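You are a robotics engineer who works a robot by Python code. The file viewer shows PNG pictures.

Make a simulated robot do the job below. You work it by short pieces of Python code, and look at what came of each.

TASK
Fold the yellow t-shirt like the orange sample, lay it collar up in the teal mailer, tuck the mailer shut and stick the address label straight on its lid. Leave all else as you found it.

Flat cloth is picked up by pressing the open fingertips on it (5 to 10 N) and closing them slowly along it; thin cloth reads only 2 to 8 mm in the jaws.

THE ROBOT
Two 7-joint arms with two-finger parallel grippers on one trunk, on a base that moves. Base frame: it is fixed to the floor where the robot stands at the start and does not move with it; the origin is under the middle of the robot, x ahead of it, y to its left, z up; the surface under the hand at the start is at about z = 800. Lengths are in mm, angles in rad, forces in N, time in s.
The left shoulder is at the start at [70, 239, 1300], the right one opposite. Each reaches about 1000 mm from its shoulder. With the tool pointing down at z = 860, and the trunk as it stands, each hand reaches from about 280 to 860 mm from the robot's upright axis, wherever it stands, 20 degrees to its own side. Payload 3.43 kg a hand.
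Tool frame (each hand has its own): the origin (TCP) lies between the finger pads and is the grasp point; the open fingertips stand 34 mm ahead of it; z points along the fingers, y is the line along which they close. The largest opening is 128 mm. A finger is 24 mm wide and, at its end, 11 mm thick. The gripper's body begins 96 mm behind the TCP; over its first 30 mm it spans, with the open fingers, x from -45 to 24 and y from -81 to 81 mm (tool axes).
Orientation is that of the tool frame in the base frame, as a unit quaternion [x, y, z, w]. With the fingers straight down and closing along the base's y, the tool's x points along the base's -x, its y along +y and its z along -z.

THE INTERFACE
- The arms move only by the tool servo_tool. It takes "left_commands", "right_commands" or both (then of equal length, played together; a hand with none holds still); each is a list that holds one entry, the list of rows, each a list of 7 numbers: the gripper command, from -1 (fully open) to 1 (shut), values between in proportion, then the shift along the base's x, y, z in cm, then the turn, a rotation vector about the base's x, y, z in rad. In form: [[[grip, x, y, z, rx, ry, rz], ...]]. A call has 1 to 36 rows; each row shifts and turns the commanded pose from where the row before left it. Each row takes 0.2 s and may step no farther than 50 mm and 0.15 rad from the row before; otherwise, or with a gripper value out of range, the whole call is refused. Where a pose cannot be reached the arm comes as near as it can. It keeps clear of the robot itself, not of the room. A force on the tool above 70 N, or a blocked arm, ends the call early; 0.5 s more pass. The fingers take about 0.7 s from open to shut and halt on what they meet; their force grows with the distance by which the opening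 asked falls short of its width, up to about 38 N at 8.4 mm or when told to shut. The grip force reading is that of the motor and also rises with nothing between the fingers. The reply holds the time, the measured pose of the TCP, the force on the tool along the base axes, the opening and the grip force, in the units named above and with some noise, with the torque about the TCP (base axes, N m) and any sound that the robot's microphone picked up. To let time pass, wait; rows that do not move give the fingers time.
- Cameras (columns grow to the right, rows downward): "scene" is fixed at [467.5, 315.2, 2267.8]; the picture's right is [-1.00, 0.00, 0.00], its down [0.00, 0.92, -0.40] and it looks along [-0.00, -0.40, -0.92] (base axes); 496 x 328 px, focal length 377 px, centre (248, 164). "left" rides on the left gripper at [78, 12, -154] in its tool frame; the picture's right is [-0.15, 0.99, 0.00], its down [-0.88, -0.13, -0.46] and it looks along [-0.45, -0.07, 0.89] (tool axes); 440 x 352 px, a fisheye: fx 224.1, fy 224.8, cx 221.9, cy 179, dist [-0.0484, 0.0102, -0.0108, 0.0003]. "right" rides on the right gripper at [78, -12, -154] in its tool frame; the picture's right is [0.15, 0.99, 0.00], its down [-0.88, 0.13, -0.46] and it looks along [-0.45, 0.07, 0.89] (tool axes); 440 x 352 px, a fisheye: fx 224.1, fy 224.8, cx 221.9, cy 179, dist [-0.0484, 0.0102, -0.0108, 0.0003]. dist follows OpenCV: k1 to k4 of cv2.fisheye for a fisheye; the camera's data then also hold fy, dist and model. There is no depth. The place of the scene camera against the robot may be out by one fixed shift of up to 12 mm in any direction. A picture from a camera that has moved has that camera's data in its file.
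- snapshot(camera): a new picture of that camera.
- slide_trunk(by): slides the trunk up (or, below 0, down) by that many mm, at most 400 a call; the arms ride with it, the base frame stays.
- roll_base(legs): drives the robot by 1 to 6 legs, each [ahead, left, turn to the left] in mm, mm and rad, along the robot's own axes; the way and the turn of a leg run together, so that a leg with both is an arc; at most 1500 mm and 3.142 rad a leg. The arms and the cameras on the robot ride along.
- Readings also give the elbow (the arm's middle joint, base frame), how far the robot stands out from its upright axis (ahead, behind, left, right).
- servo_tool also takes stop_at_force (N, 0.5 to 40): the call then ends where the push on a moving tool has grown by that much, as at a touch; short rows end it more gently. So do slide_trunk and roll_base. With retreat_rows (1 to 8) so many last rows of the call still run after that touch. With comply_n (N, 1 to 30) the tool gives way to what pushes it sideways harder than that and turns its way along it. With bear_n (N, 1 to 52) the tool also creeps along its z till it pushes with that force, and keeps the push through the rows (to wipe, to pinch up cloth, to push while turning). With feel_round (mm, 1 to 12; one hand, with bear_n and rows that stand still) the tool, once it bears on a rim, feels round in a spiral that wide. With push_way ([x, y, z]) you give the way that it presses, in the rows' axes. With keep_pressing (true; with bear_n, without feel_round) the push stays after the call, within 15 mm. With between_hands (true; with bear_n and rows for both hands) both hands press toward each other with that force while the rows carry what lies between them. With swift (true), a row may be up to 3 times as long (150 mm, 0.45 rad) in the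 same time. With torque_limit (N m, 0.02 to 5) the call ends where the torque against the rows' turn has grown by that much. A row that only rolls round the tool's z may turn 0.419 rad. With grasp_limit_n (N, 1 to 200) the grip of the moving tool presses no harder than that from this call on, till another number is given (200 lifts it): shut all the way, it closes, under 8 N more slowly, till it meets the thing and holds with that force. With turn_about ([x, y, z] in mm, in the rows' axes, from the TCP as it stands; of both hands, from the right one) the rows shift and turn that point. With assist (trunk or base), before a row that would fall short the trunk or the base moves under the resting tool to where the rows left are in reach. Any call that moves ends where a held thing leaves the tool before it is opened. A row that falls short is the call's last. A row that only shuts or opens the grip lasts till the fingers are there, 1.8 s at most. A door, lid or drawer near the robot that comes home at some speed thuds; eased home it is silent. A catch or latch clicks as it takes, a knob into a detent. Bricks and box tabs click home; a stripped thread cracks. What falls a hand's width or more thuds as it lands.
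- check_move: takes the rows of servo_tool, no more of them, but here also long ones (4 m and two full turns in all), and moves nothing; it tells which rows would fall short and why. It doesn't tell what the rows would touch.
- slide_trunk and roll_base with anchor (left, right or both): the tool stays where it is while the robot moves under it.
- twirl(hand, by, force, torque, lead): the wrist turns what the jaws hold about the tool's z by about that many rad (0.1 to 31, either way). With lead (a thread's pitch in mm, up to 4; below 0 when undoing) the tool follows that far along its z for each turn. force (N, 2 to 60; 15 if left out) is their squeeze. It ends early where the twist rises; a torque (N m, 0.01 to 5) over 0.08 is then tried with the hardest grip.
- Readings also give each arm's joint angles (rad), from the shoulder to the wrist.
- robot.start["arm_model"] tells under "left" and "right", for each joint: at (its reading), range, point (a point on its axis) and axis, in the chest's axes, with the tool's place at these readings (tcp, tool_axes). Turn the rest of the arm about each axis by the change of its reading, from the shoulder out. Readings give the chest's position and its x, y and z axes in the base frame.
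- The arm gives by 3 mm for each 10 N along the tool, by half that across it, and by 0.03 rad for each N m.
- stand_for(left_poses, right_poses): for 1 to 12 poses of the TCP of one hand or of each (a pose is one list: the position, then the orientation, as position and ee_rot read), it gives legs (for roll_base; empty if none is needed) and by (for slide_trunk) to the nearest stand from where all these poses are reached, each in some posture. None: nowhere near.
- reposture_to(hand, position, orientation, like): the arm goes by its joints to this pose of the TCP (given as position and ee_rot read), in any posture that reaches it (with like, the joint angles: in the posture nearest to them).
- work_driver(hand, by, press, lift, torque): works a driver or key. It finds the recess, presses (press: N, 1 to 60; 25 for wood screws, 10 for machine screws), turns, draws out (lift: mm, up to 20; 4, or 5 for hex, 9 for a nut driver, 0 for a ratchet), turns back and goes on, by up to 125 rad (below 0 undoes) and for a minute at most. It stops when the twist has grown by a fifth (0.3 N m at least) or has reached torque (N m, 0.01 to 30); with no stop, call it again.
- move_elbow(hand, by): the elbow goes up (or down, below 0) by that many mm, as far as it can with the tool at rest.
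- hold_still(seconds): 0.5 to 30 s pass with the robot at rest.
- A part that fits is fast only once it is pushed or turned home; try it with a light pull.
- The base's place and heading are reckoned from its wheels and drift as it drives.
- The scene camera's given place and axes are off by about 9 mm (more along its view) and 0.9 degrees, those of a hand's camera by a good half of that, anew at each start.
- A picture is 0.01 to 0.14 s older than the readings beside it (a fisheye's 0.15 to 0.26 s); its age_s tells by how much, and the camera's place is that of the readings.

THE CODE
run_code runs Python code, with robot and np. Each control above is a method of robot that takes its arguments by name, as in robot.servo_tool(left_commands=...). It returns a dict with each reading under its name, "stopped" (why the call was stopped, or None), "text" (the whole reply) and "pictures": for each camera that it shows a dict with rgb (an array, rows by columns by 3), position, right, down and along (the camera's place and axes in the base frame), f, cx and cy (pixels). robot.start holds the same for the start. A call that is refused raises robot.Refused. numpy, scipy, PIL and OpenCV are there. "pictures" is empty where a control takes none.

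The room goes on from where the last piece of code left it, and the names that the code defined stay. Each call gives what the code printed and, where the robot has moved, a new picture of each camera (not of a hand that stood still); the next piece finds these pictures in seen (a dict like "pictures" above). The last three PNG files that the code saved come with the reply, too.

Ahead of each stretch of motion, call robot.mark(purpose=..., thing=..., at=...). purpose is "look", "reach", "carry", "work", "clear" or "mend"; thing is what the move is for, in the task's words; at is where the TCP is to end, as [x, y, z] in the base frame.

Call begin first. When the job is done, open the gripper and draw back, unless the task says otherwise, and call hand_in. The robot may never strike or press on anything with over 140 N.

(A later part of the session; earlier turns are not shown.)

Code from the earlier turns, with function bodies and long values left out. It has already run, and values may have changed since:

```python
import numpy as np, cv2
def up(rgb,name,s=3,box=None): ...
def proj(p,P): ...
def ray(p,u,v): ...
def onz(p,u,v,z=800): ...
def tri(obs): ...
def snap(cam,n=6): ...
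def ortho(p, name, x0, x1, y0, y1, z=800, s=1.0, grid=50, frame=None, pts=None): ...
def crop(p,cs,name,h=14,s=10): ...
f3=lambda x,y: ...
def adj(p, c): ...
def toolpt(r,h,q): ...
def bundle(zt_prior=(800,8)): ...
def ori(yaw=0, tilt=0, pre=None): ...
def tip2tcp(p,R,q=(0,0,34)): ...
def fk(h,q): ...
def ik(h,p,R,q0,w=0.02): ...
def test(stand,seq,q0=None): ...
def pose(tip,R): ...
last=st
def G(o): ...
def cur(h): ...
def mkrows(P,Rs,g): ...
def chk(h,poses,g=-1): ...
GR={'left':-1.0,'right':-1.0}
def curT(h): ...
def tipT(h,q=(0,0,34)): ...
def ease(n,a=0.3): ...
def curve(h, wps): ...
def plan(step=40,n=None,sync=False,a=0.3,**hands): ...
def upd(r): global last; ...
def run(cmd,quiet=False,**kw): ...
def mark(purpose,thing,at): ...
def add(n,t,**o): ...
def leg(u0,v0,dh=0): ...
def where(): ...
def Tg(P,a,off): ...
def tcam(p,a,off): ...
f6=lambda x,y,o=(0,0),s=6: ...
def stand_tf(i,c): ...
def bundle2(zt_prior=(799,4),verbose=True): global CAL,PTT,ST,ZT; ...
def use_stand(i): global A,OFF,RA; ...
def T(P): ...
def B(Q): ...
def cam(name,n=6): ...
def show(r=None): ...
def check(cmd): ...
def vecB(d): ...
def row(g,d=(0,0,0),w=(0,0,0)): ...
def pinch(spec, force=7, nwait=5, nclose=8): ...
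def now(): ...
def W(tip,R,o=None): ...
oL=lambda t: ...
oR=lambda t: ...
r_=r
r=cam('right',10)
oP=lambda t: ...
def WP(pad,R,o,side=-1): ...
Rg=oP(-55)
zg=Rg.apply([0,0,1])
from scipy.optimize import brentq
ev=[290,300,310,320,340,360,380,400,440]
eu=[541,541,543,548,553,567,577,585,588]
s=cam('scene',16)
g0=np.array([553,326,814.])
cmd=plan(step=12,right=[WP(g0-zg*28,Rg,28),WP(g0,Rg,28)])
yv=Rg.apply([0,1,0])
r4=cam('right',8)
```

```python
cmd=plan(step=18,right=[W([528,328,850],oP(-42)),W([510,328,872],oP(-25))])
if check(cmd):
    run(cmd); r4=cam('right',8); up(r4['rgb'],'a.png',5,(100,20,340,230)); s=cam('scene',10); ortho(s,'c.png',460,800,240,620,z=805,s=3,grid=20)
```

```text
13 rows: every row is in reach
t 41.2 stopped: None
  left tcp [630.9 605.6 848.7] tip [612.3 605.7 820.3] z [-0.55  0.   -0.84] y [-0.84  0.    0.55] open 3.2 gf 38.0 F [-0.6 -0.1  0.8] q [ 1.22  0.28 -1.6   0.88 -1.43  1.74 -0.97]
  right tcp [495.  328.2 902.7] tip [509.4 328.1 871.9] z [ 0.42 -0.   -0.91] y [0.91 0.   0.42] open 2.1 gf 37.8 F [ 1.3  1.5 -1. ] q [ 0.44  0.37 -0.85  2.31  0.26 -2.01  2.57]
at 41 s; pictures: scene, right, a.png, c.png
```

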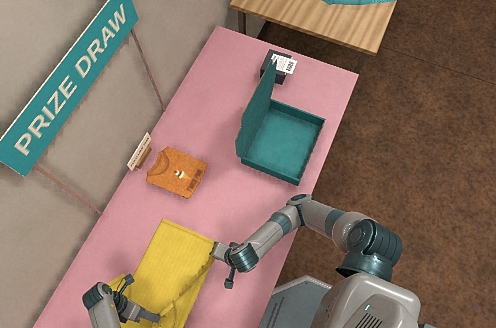

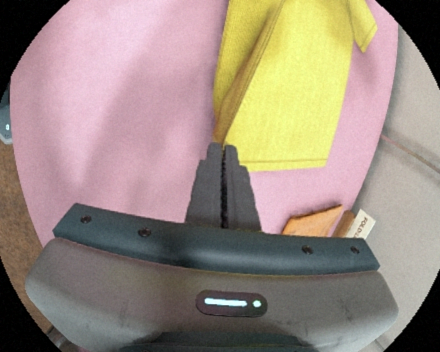

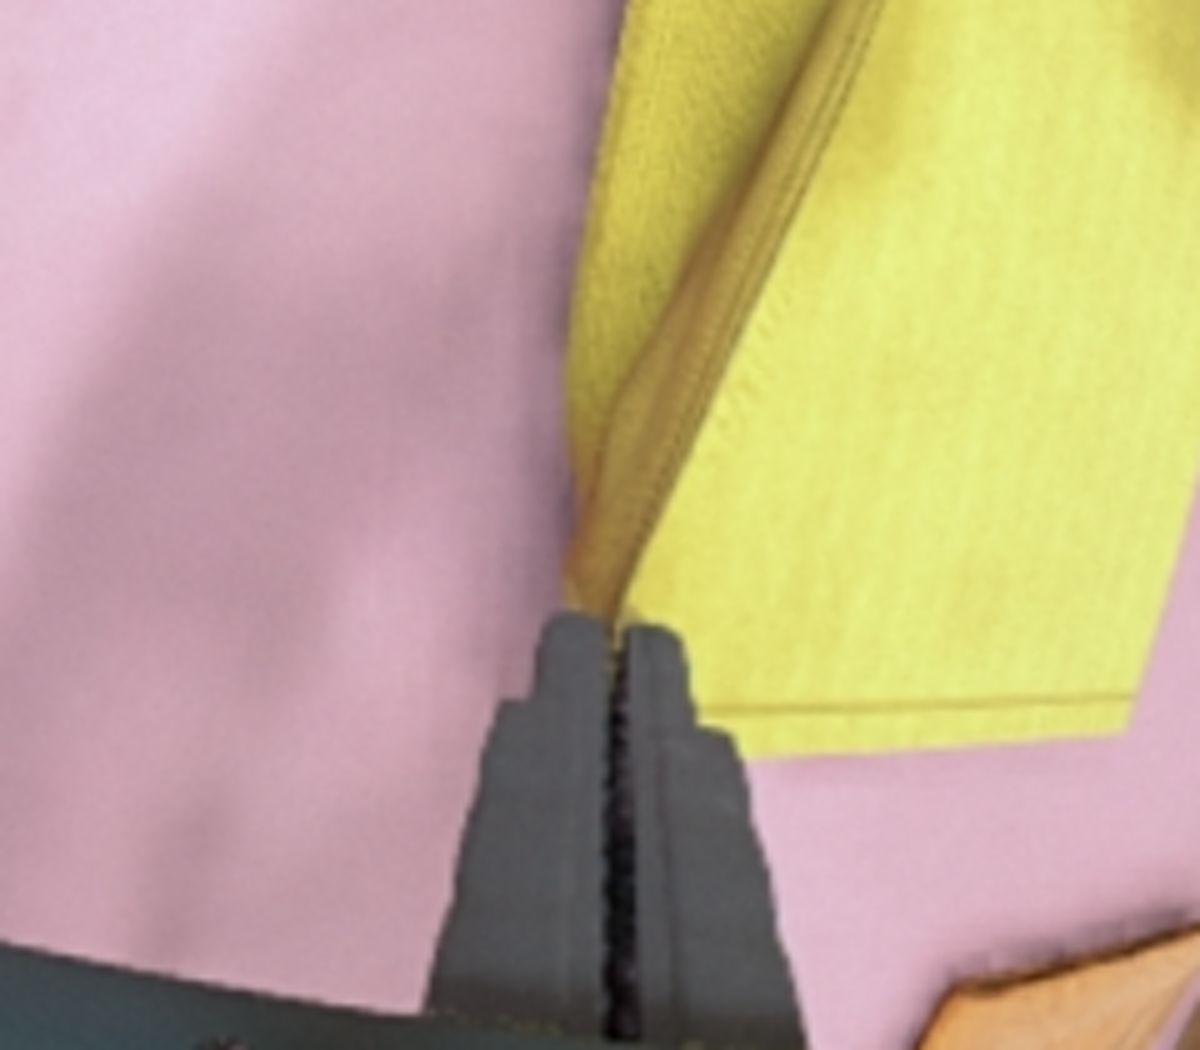

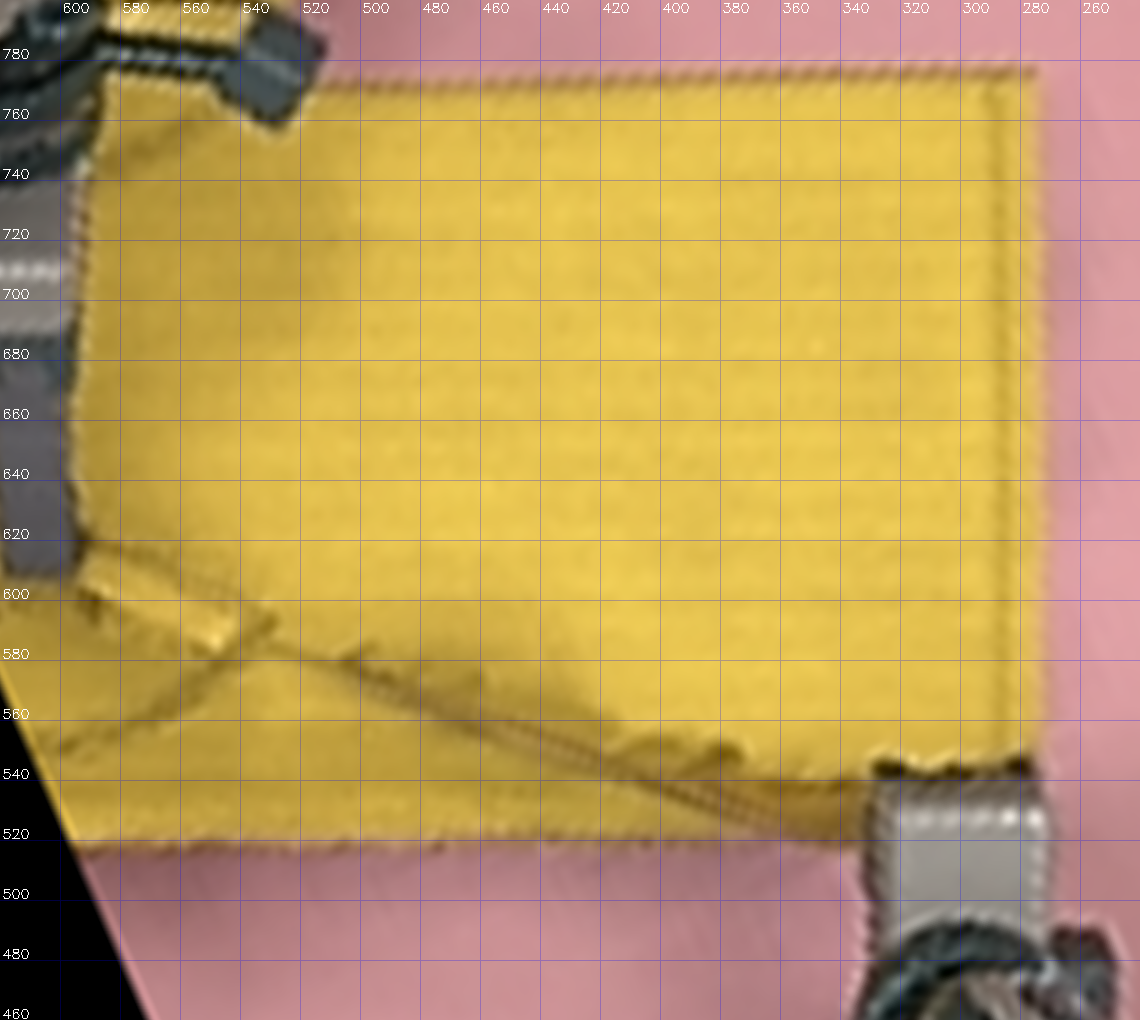

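```python
cmd=plan(step=18,right=[W([520,323,860],oP(0)),W([556,316,842],oP(22)),W([577,312,818],oP(38))])
if check(cmd):
    run(cmd); r4=cam('right',8); up(r4['rgb'],'a.png',5,(100,20,340,230)); s=cam('scene',10); ortho(s,'c.png',460,800,240,620,z=805,s=3,grid=20)
```

```text
27 rows: every row is in reach
t 47.1 stopped: None
  left tcp [631.2 605.8 848.5] tip [612.6 605.9 820.1] z [-0.55  0.   -0.84] y [-0.84  0.    0.55] open 3.2 gf 37.7 F [-0.2  0.2  0.6] q [ 1.22  0.29 -1.6   0.89 -1.43  1.74 -0.97]
  right tcp [598.8 312.3 844.8] tip [577.8 312.2 818.1] z [-0.62 -0.   -0.79] y [ 0.79  0.   -0.62] open 2.1 gf 38.0 F [-3.7 -0.9  0.5] q [ 1.1   0.24 -1.36  0.93  1.57 -1.88  2.29]
at 47 s; pictures: scene, right, a.png, c.png
```

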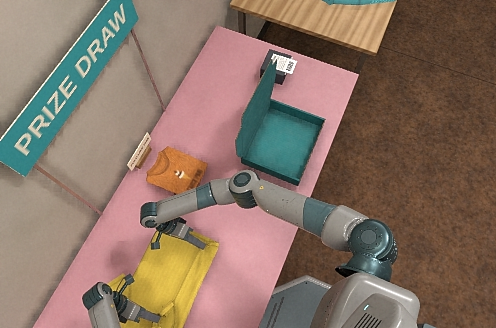

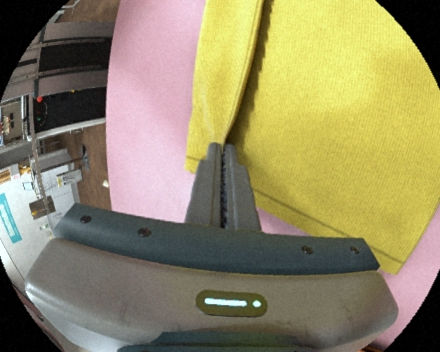

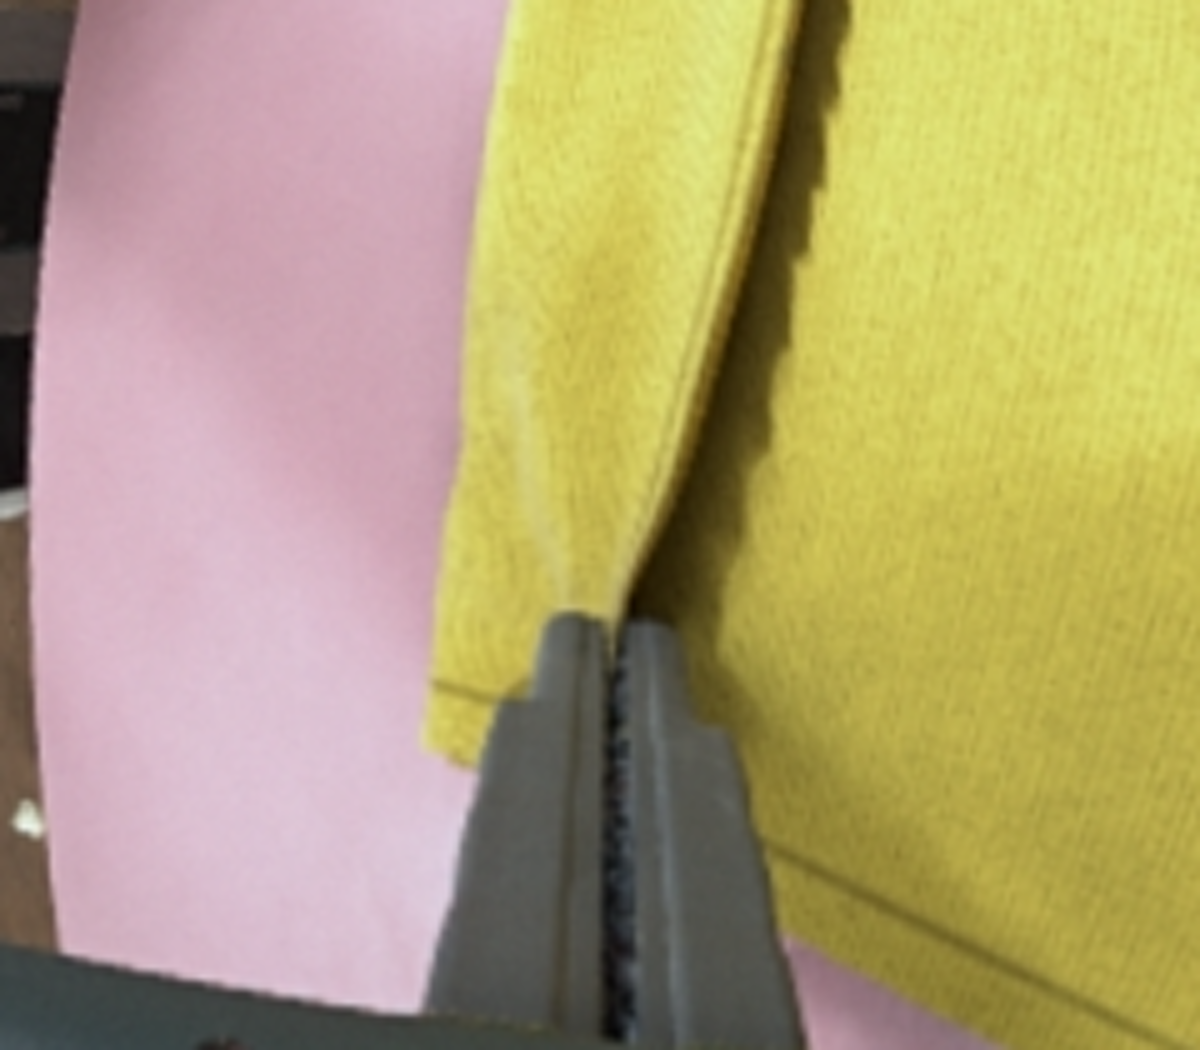

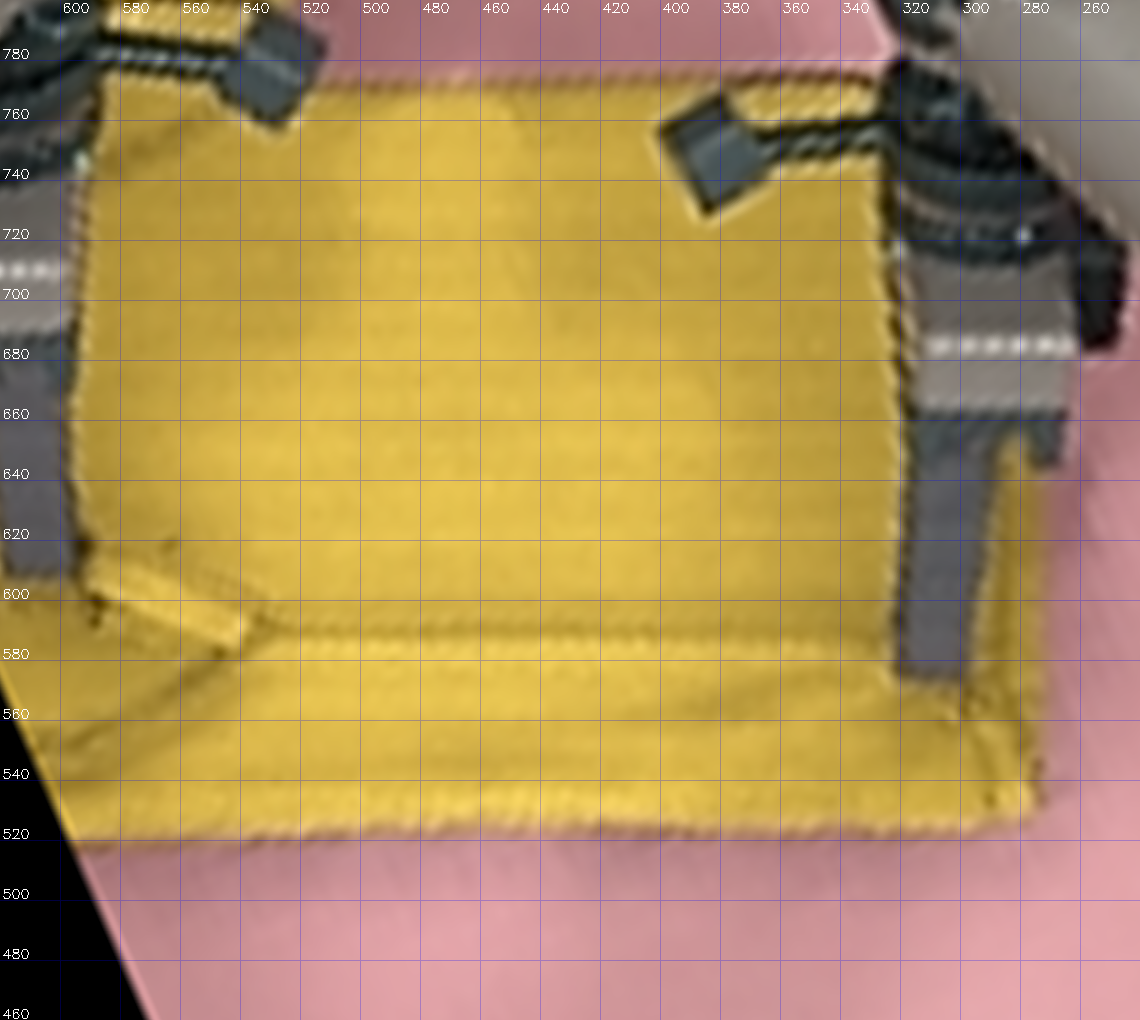

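```python
run(plan(step=10,right=[W([581,298,815],oP(38))]),quiet=True)
mark('clear','yellow t-shirt',[650,600,890])
def pre(cmd,h,rows): cmd[h+'_commands'][0][:0]=rows
cmd=plan(step=18,sync=True,right=[W([600,298,826],oP(36),18),W([640,298,868],oP(22),24)],left=[W([632,606,826],oL(31),22),W([665,606,868],oL(20),26)])
pre(cmd,'right',[row(G(12),(2,0,3)),row(G(14))]); pre(cmd,'left',[row(G(14),(2,0,2)),row(G(18))])
for h in('left','right'):
    for rw in cmd[h+'_commands'][0][2:]: rw[0]=min(rw[0],G(18))
if check(cmd):
    run(cmd); l=cam('left'); r=cam('right'); up(l['rgb'],'a.png',4,(80,20,360,260)); up(r['rgb'],'b.png',4,(80,20,360,260)); s=cam('scene',10); ortho(s,'c.png',460,900,240,740,z=805,s=2.4,grid=20)
```

```text
10 rows: every row is in reach
t 51.5 stopped: None
  left tcp [678.3 606.  901.7] tip [666.5 606.1 869.8] z [-0.35  0.   -0.94] y [-0.94  0.    0.35] open 26.0 gf 0.2 F [0.  0.2 0. ] q [ 1.32  0.36 -1.58  1.05 -1.51  1.64 -0.88]
  right tcp [654.5 297.5 902.9] tip [641.7 297.4 871.4] z [-0.38 -0.   -0.93] y [ 0.93  0.   -0.38] open 24.1 gf 0.0 F [-2.1 -0.6 -0.4] q [ 1.23  0.34 -1.4   1.14  1.53 -1.75  2.37]
at 51 s; pictures: scene, right, left, a.png, b.png, c.png
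```

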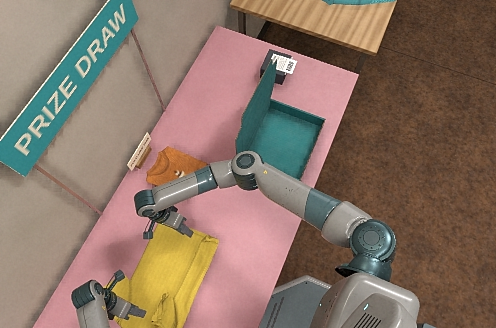

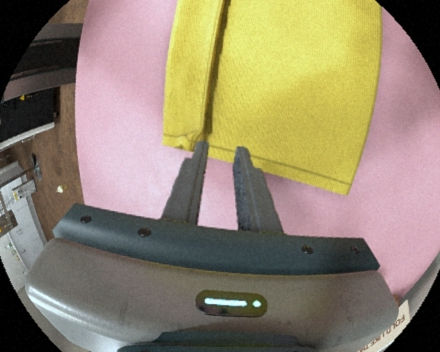

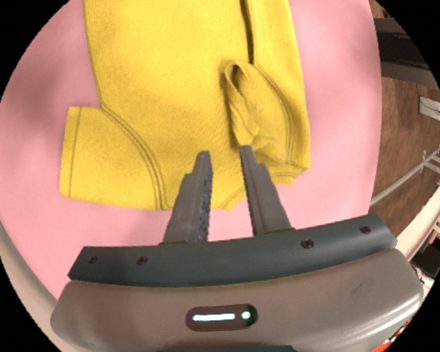

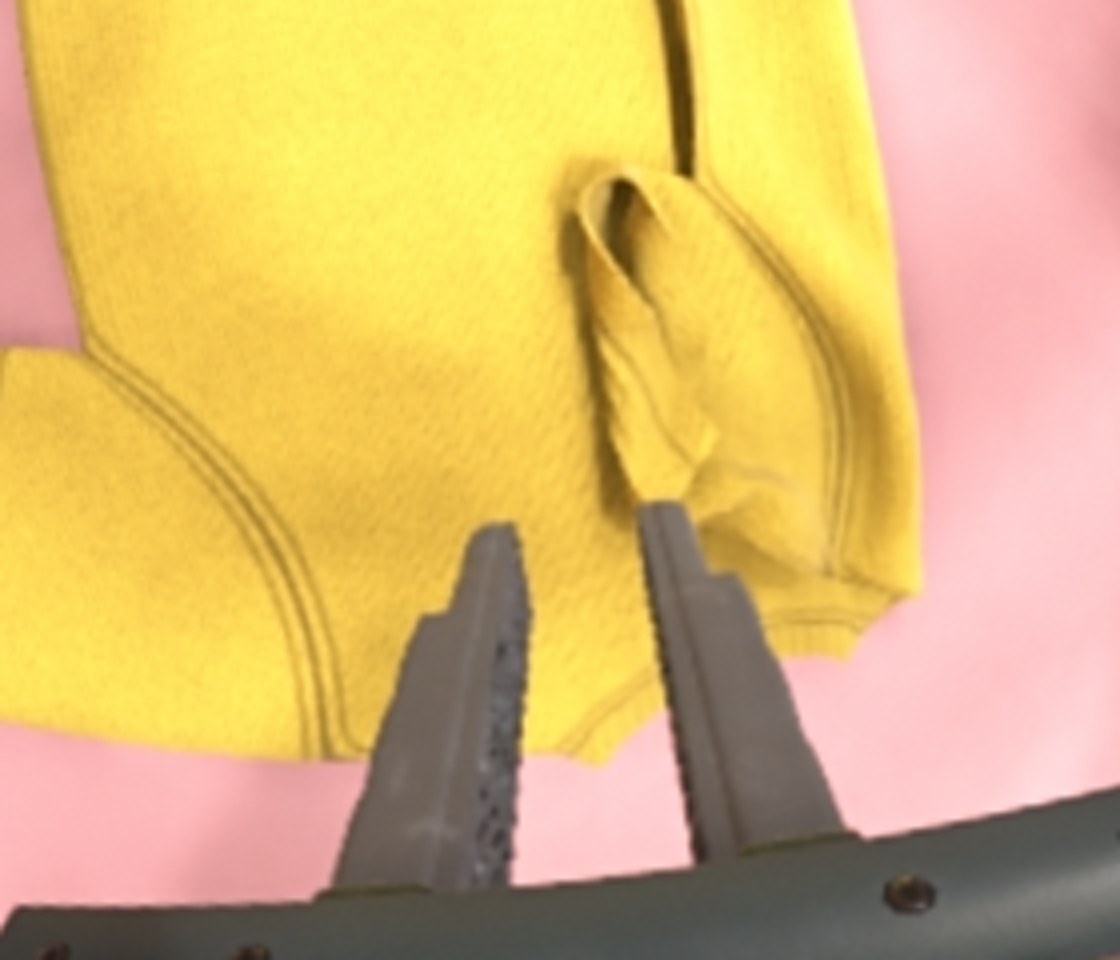

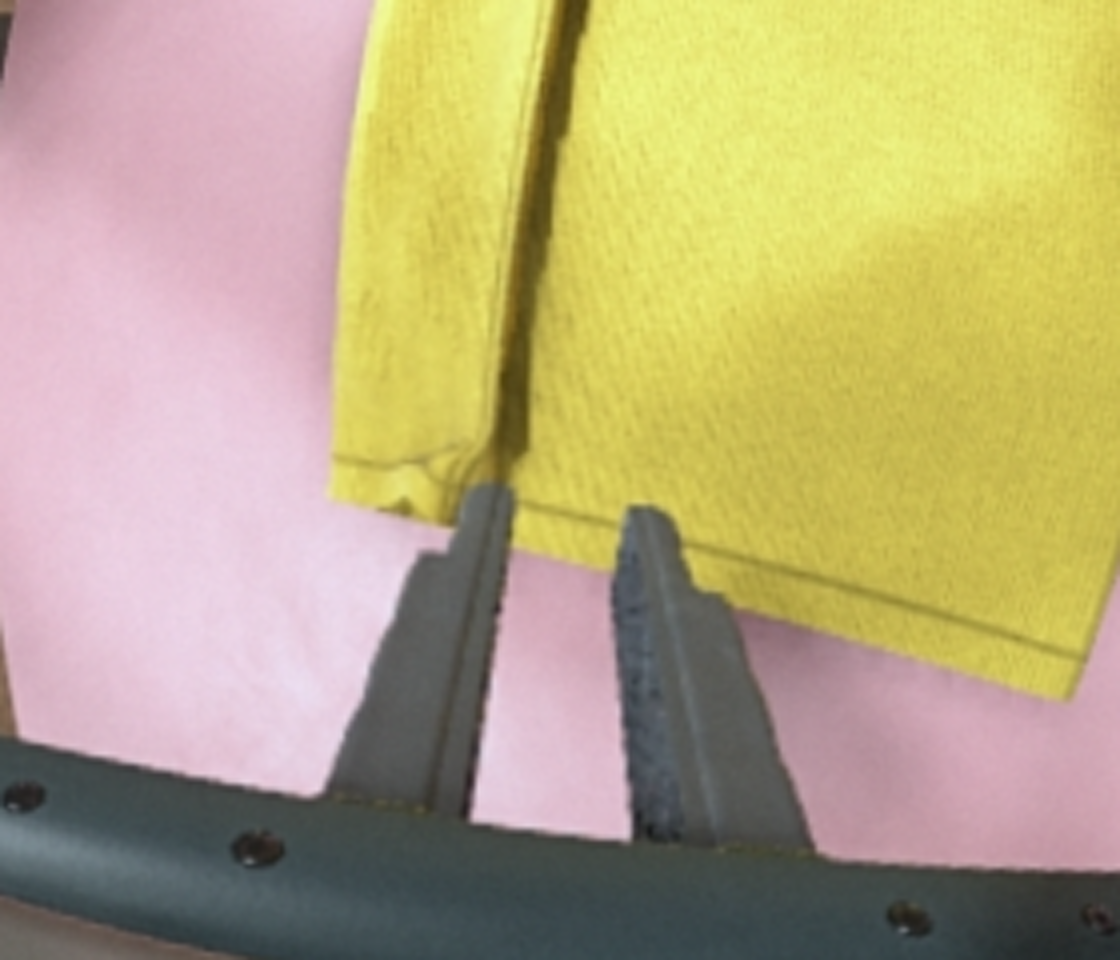

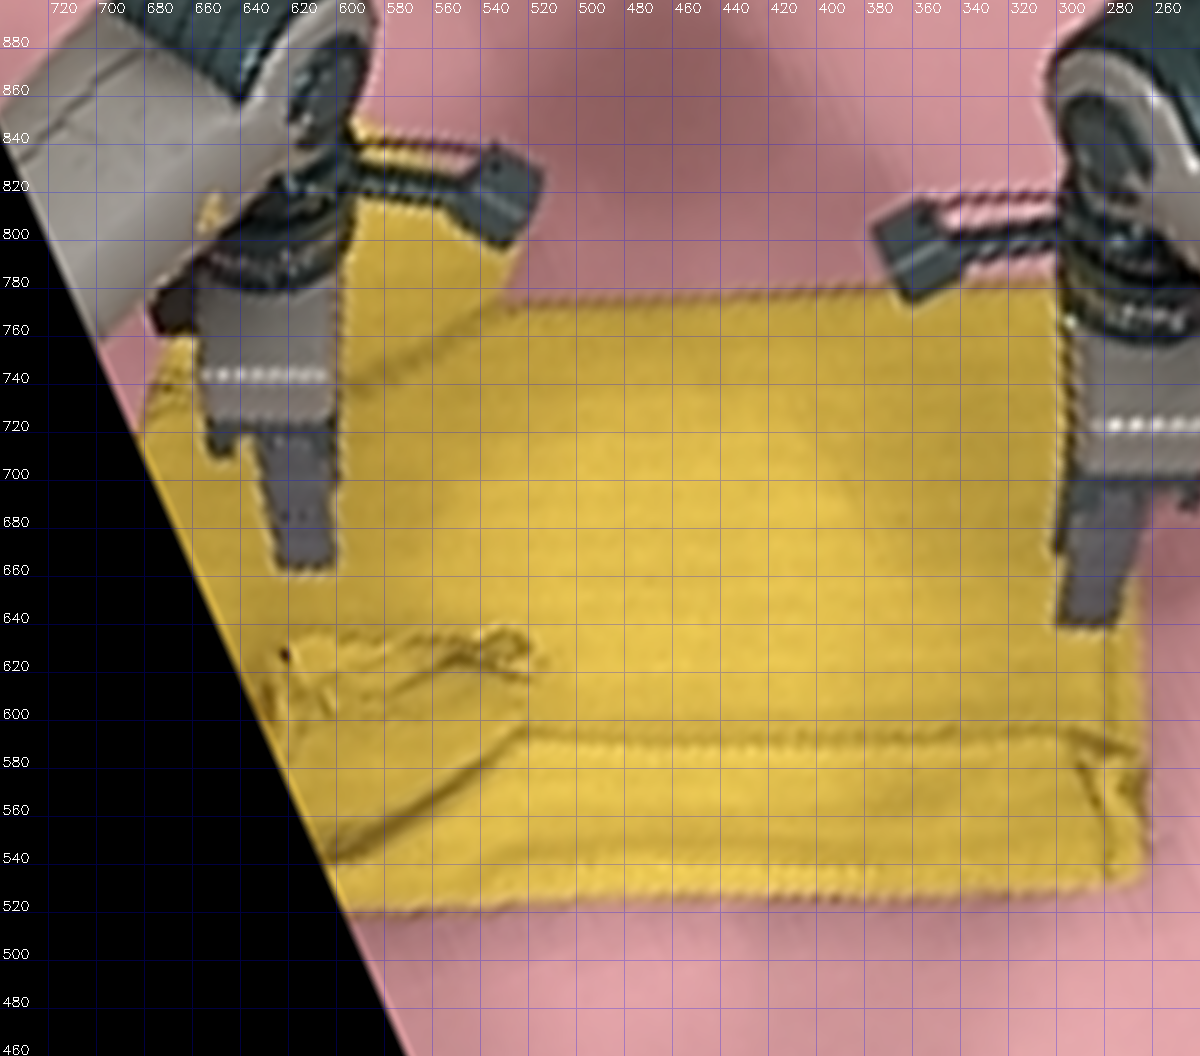

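```python
l=cam('left',12); s=cam('scene',20); print(l['position'])
up(l['rgb'],'a.png',10,(205,45,320,195)); ortho(s,'b.png',540,700,480,660,z=815,s=6,grid=20); ortho(l,'c.png',500,720,480,740,z=808,s=4.5,grid=20)
```

```text
[ 723.213  529.705 1049.161]
at 51 s; pictures: a.png, b.png, c.png
```

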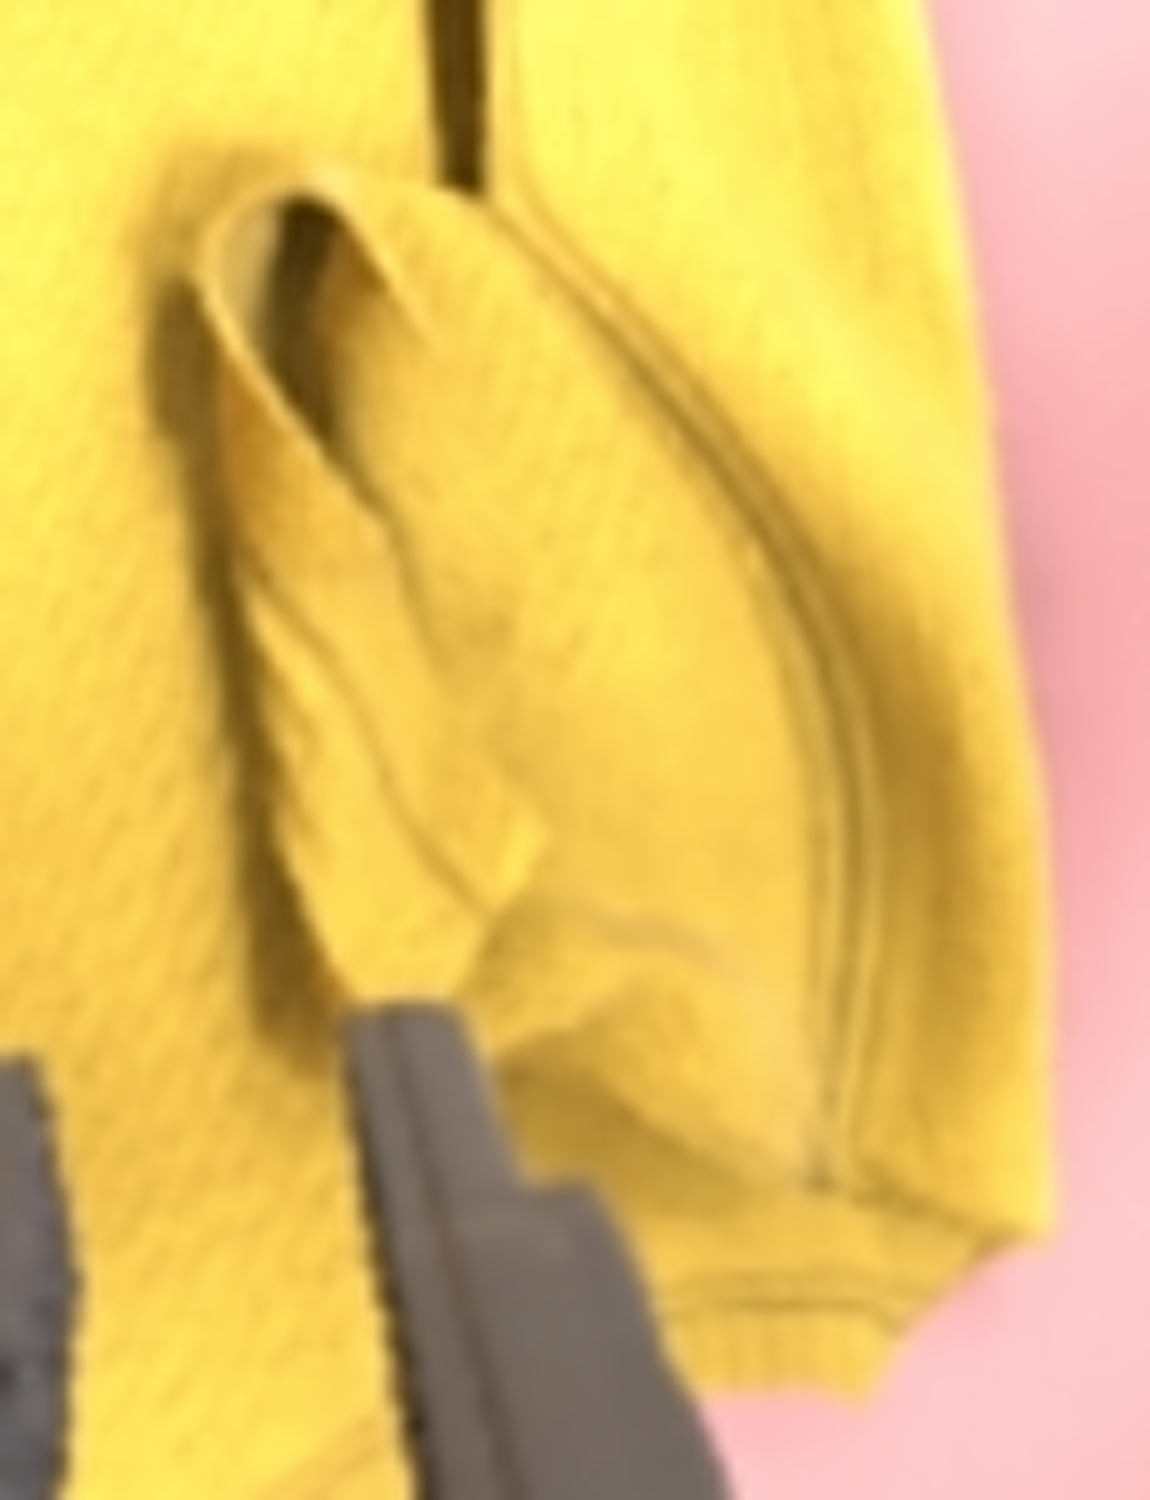

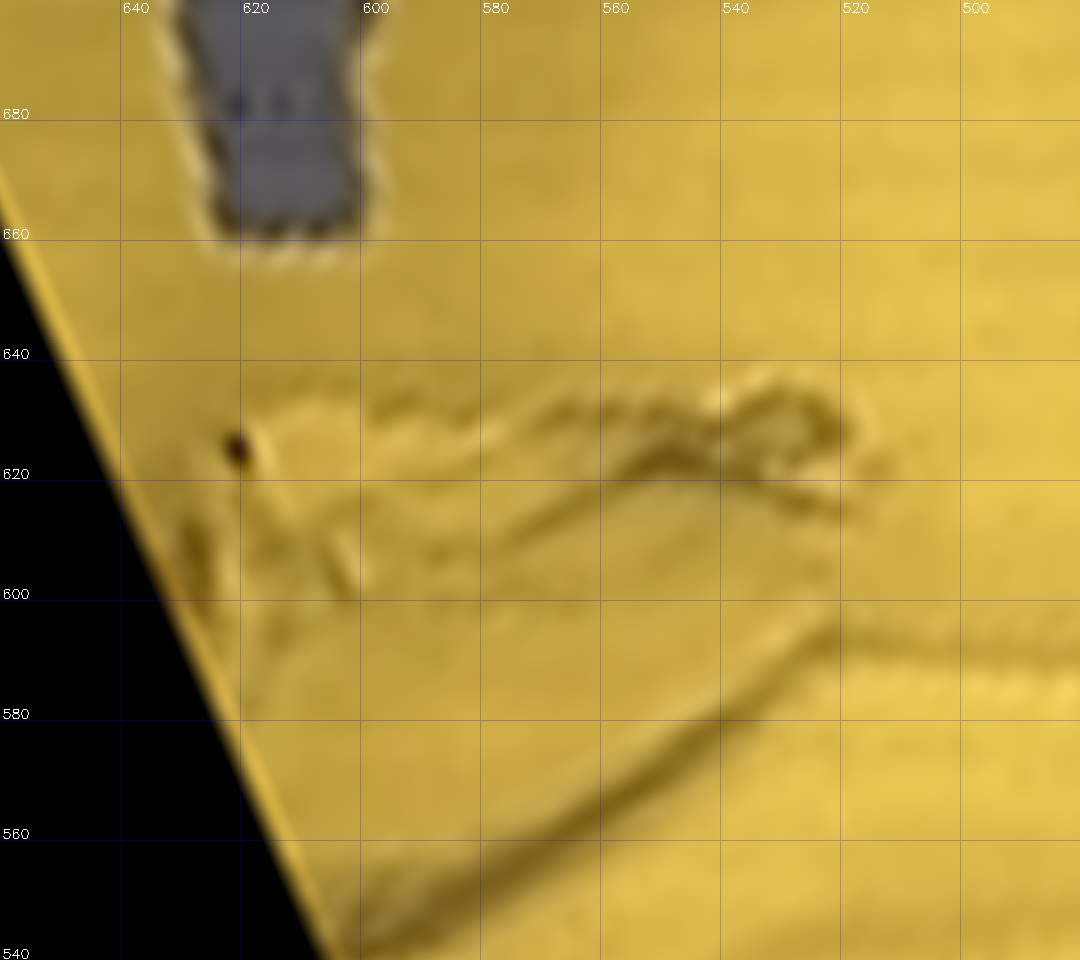

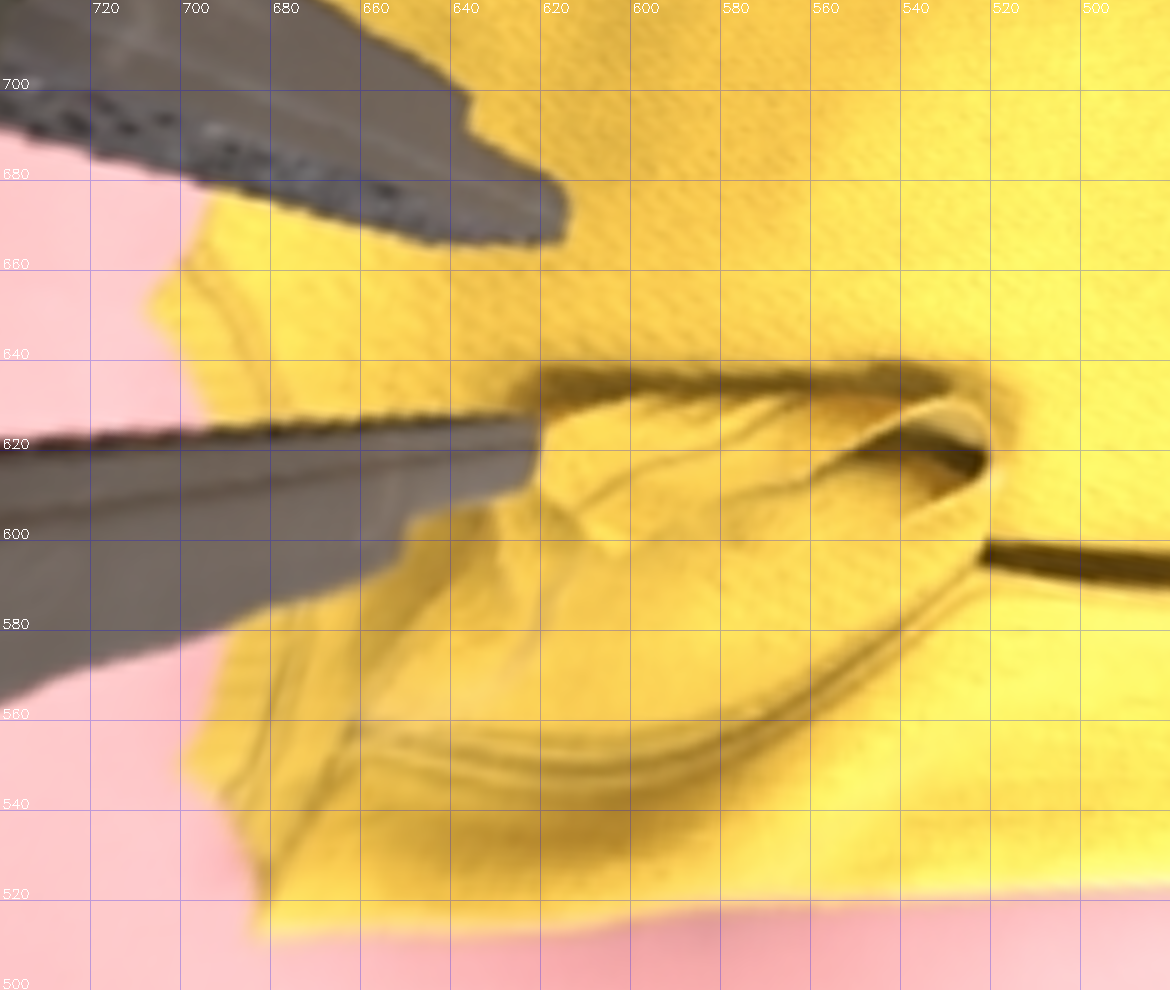

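```python
r=cam('right',8)
ortho(l,'a.png',660,920,480,740,z=801,s=4,grid=20); ortho(r,'b.png',500,840,220,420,z=801,s=3.4,grid=20)
cmd=plan(sync=True,left=[W([780,606,860],oL(5),24),W([838,606,801],oL(0),24)],right=[W([730,290,860],oP(5),24),W([765,286,801],oP(0),24)])
check(cmd); where()
```

```text
7 rows: left hand would fall short: row 6, 7 (row 6: the arm is stretched; short by 26.0 mm and 0.017 rad; the last pose is in reach with the trunk moved by -100.0 mm; with assist the robot looks for a place from which the rows are in reach)
base [ 13.6 428.2   0. ] dh 0.007 chest [  22.  434. 1299.]
at 51 s; pictures: scene, a.png, b.png
```

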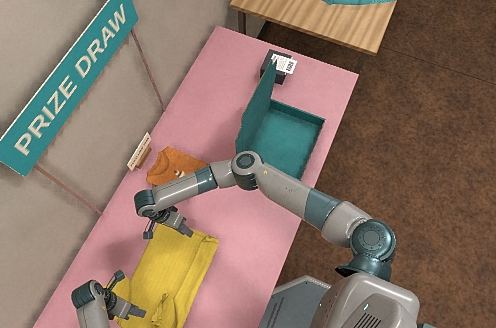

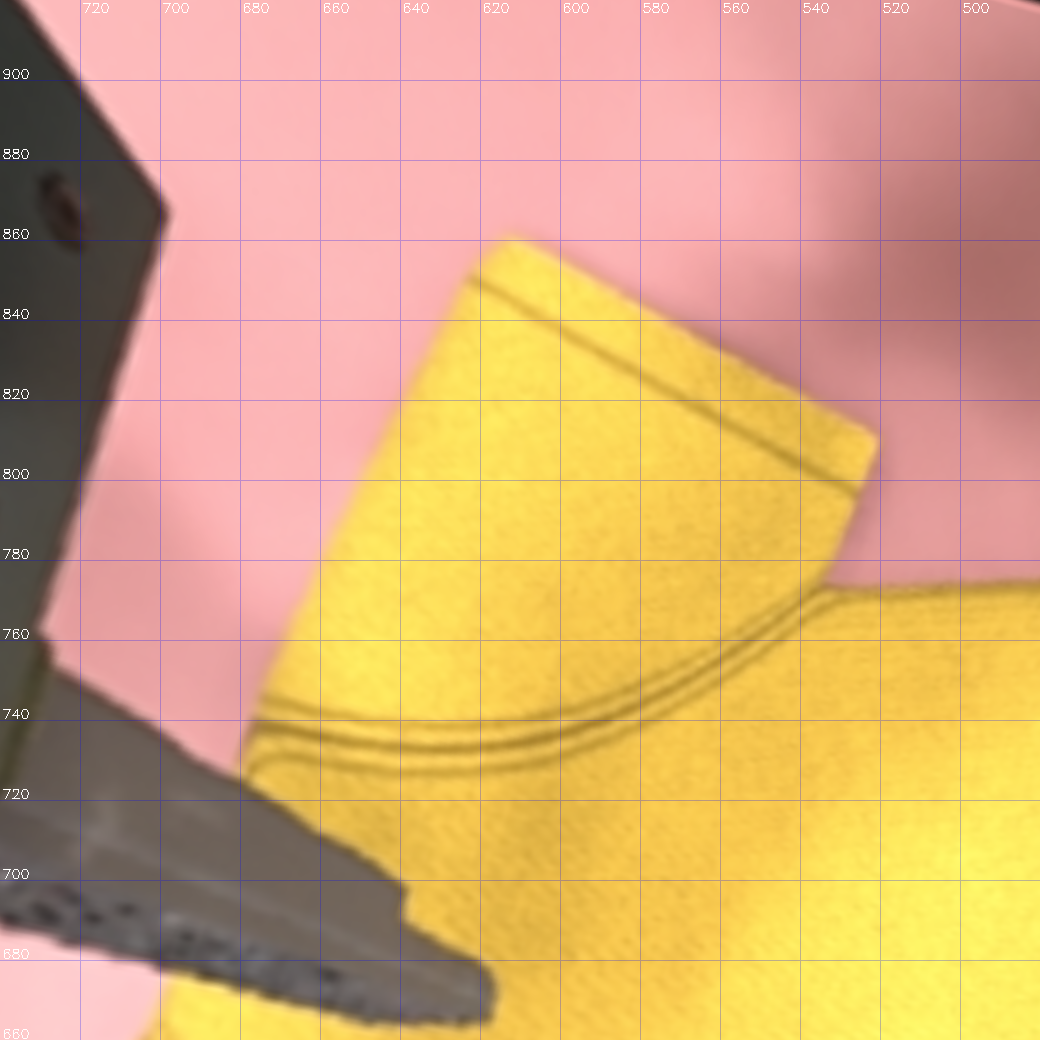

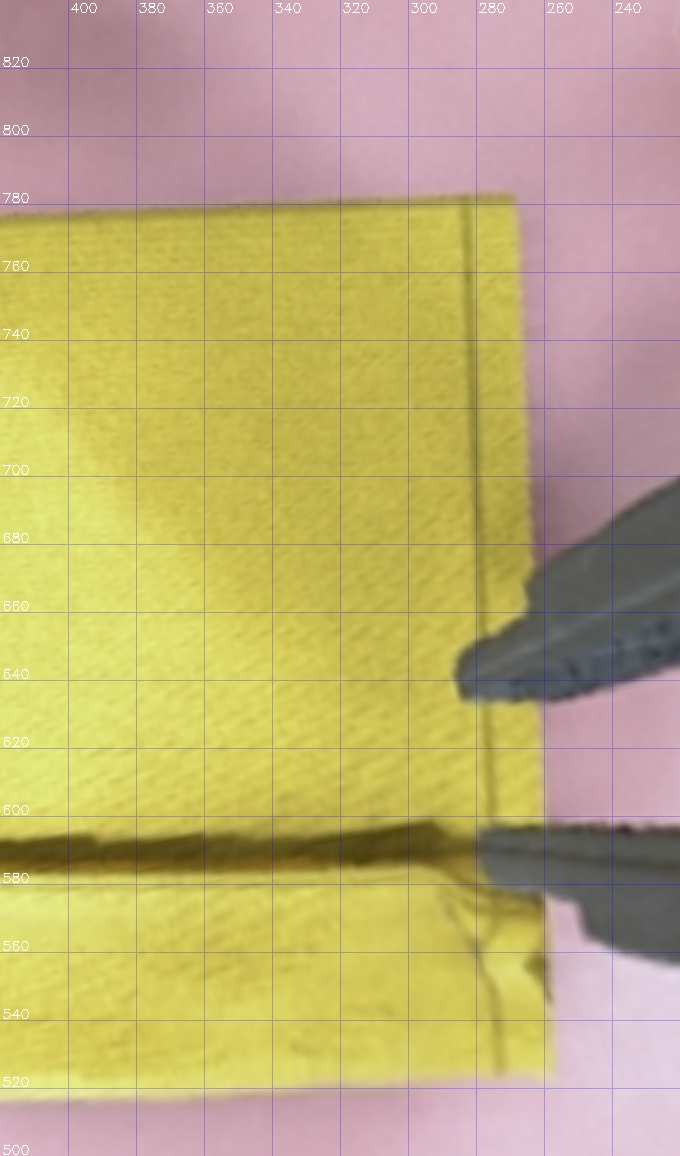

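```python
mark('reach','yellow t-shirt',[837,608,835])
upd(robot.slide_trunk(by=-130,anchor='both')); show(); where()
cmd=plan(sync=True,left=[W([790,607,855],oL(3),25),W([837,608,812],oL(0),25)],right=[W([732,287,855],oP(3),25),W([763,283,812],oP(0),25)])
if check(cmd):
    run(cmd); l=cam('left'); r=cam('right'); ortho(l,'a.png',740,900,520,700,z=801,s=5,grid=20); ortho(r,'b.png',680,840,220,400,z=801,s=5,grid=20); print(T(last['right_elbow']),T(last['left_elbow']))
```

```text
t 54.2 stopped: None
  left tcp [678.1 606.7 902. ] tip [666.3 606.7 870.1] z [-0.35  0.   -0.94] y [-0.94  0.    0.35] open 26.0 gf 0.0 F [0.1 0.2 0.2] q [ 1.49  0.4  -1.54  1.18 -1.4   1.79 -0.79]
  right tcp [654.7 297.6 903.3] tip [641.9 297.5 871.8] z [-0.38 -0.   -0.93] y [ 0.93  0.   -0.38] open 24.1 gf 0.1 F [-2.2 -0.  -0.2] q [ 1.39  0.38 -1.35  1.25  1.66 -1.91  2.48]
base [ 13.6 428.2   0. ] dh 0.007 chest [  22.  434. 1169.]
6 rows: every row is in reach
t 56.7 stopped: None
  left tcp [837.5 608.  845.7] tip [837.3 608.1 811.7] z [-0.  0. -1.] y [-1.  0.  0.] open 26.0 gf 0.1 F [-0.3 -0.6 -0.4] q [ 1.46  0.13 -1.57  0.52 -1.62  1.47 -1.19]
  right tcp [762.8 282.6 845.6] tip [762.8 282.6 811.6] z [ 0.  0. -1.] y [1. 0. 0.] open 24.1 gf 0.2 F [-0.1  0.7 -0.1] q [ 1.42  0.38 -1.52  1.15  1.44 -1.5   2.35]
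[ 494.174   70.549 1110.   ] [ 509.887  701.423 1122.   ]
at 57 s; pictures: scene, right, left, a.png, b.png
```

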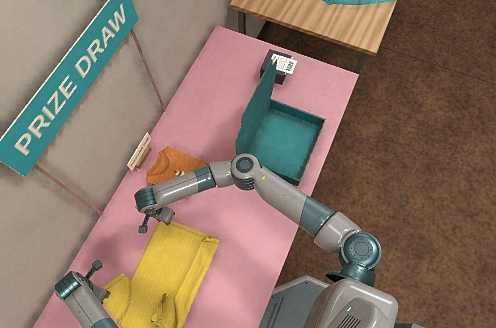

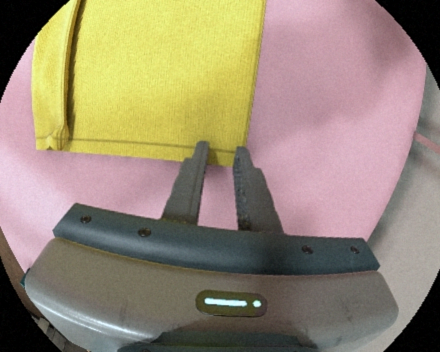

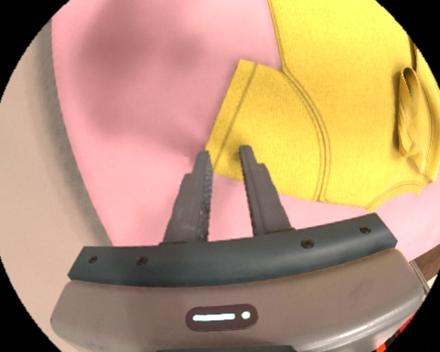

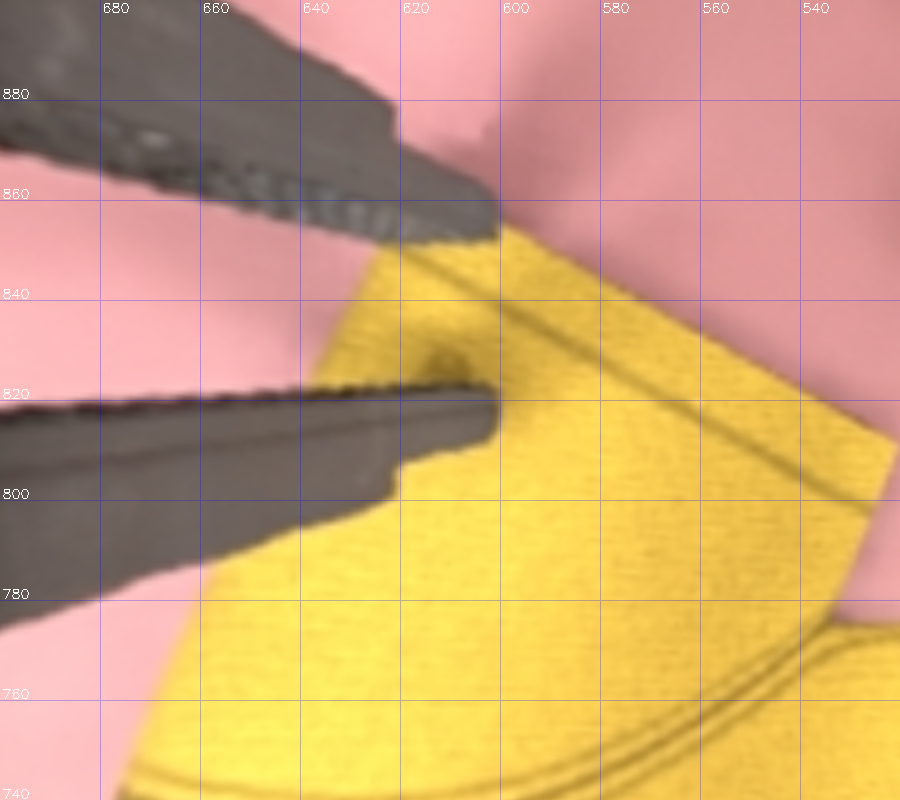

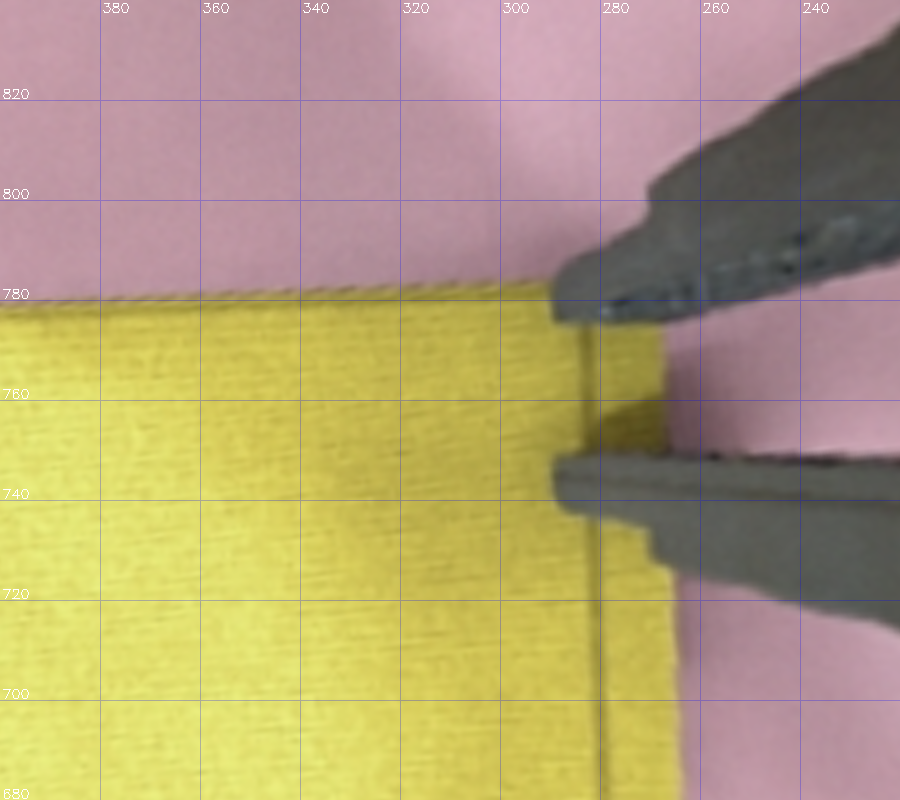

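```python
def pinch(spec,force=7,nwait=4,nclose=6):
    cmd={}
    for h,(tp,sh) in spec.items():
        g0=GR[h]; d=np.array(tp,float)-tipT(h); sh=np.array(sh,float)
        rows=[row(g0,d*[1,1,0.7]),row(g0,d*[0,0,0.3])]+[row(g0)]*nwait
        for i in range(0,nclose+1): rows.append(row(g0+(1-g0)*i/nclose,sh/nclose if i<nclose else sh*0))
        rows+=[row(1)]*3
        cmd[h+'_commands']=[rows]
    return run(cmd,bear_n=force)
pinch({'left':([839,608,801.5],[-11.5,0,0]),'right':([765,282,801.5],[-10.5,0,0])})
l=cam('left'); r=cam('right'); up(l['rgb'],'a.png',5,(150,20,360,220)); up(r['rgb'],'b.png',5,(100,20,310,220))
```

```text
t 64.8 stopped: None
  left tcp [826.8 607.9 835.7] tip [827.1 607.8 801.7] z [ 0.01 -0.   -1.  ] y [-1.   -0.   -0.01] open 0.0 gf 1.0 F [ 1.8 -0.4  7.4] q [ 1.44  0.19 -1.57  0.65 -1.63  1.44 -1.12]
  right tcp [754.2 282.5 837.5] tip [754.4 282.7 803.5] z [ 0.01  0.01 -1.  ] y [1.   0.   0.01] open 3.4 gf 37.9 F [ 0.5 -0.1  6.3] q [ 1.4   0.39 -1.51  1.18  1.42 -1.5   2.37]
at 65 s; pictures: scene, right, left, a.png, b.png
```

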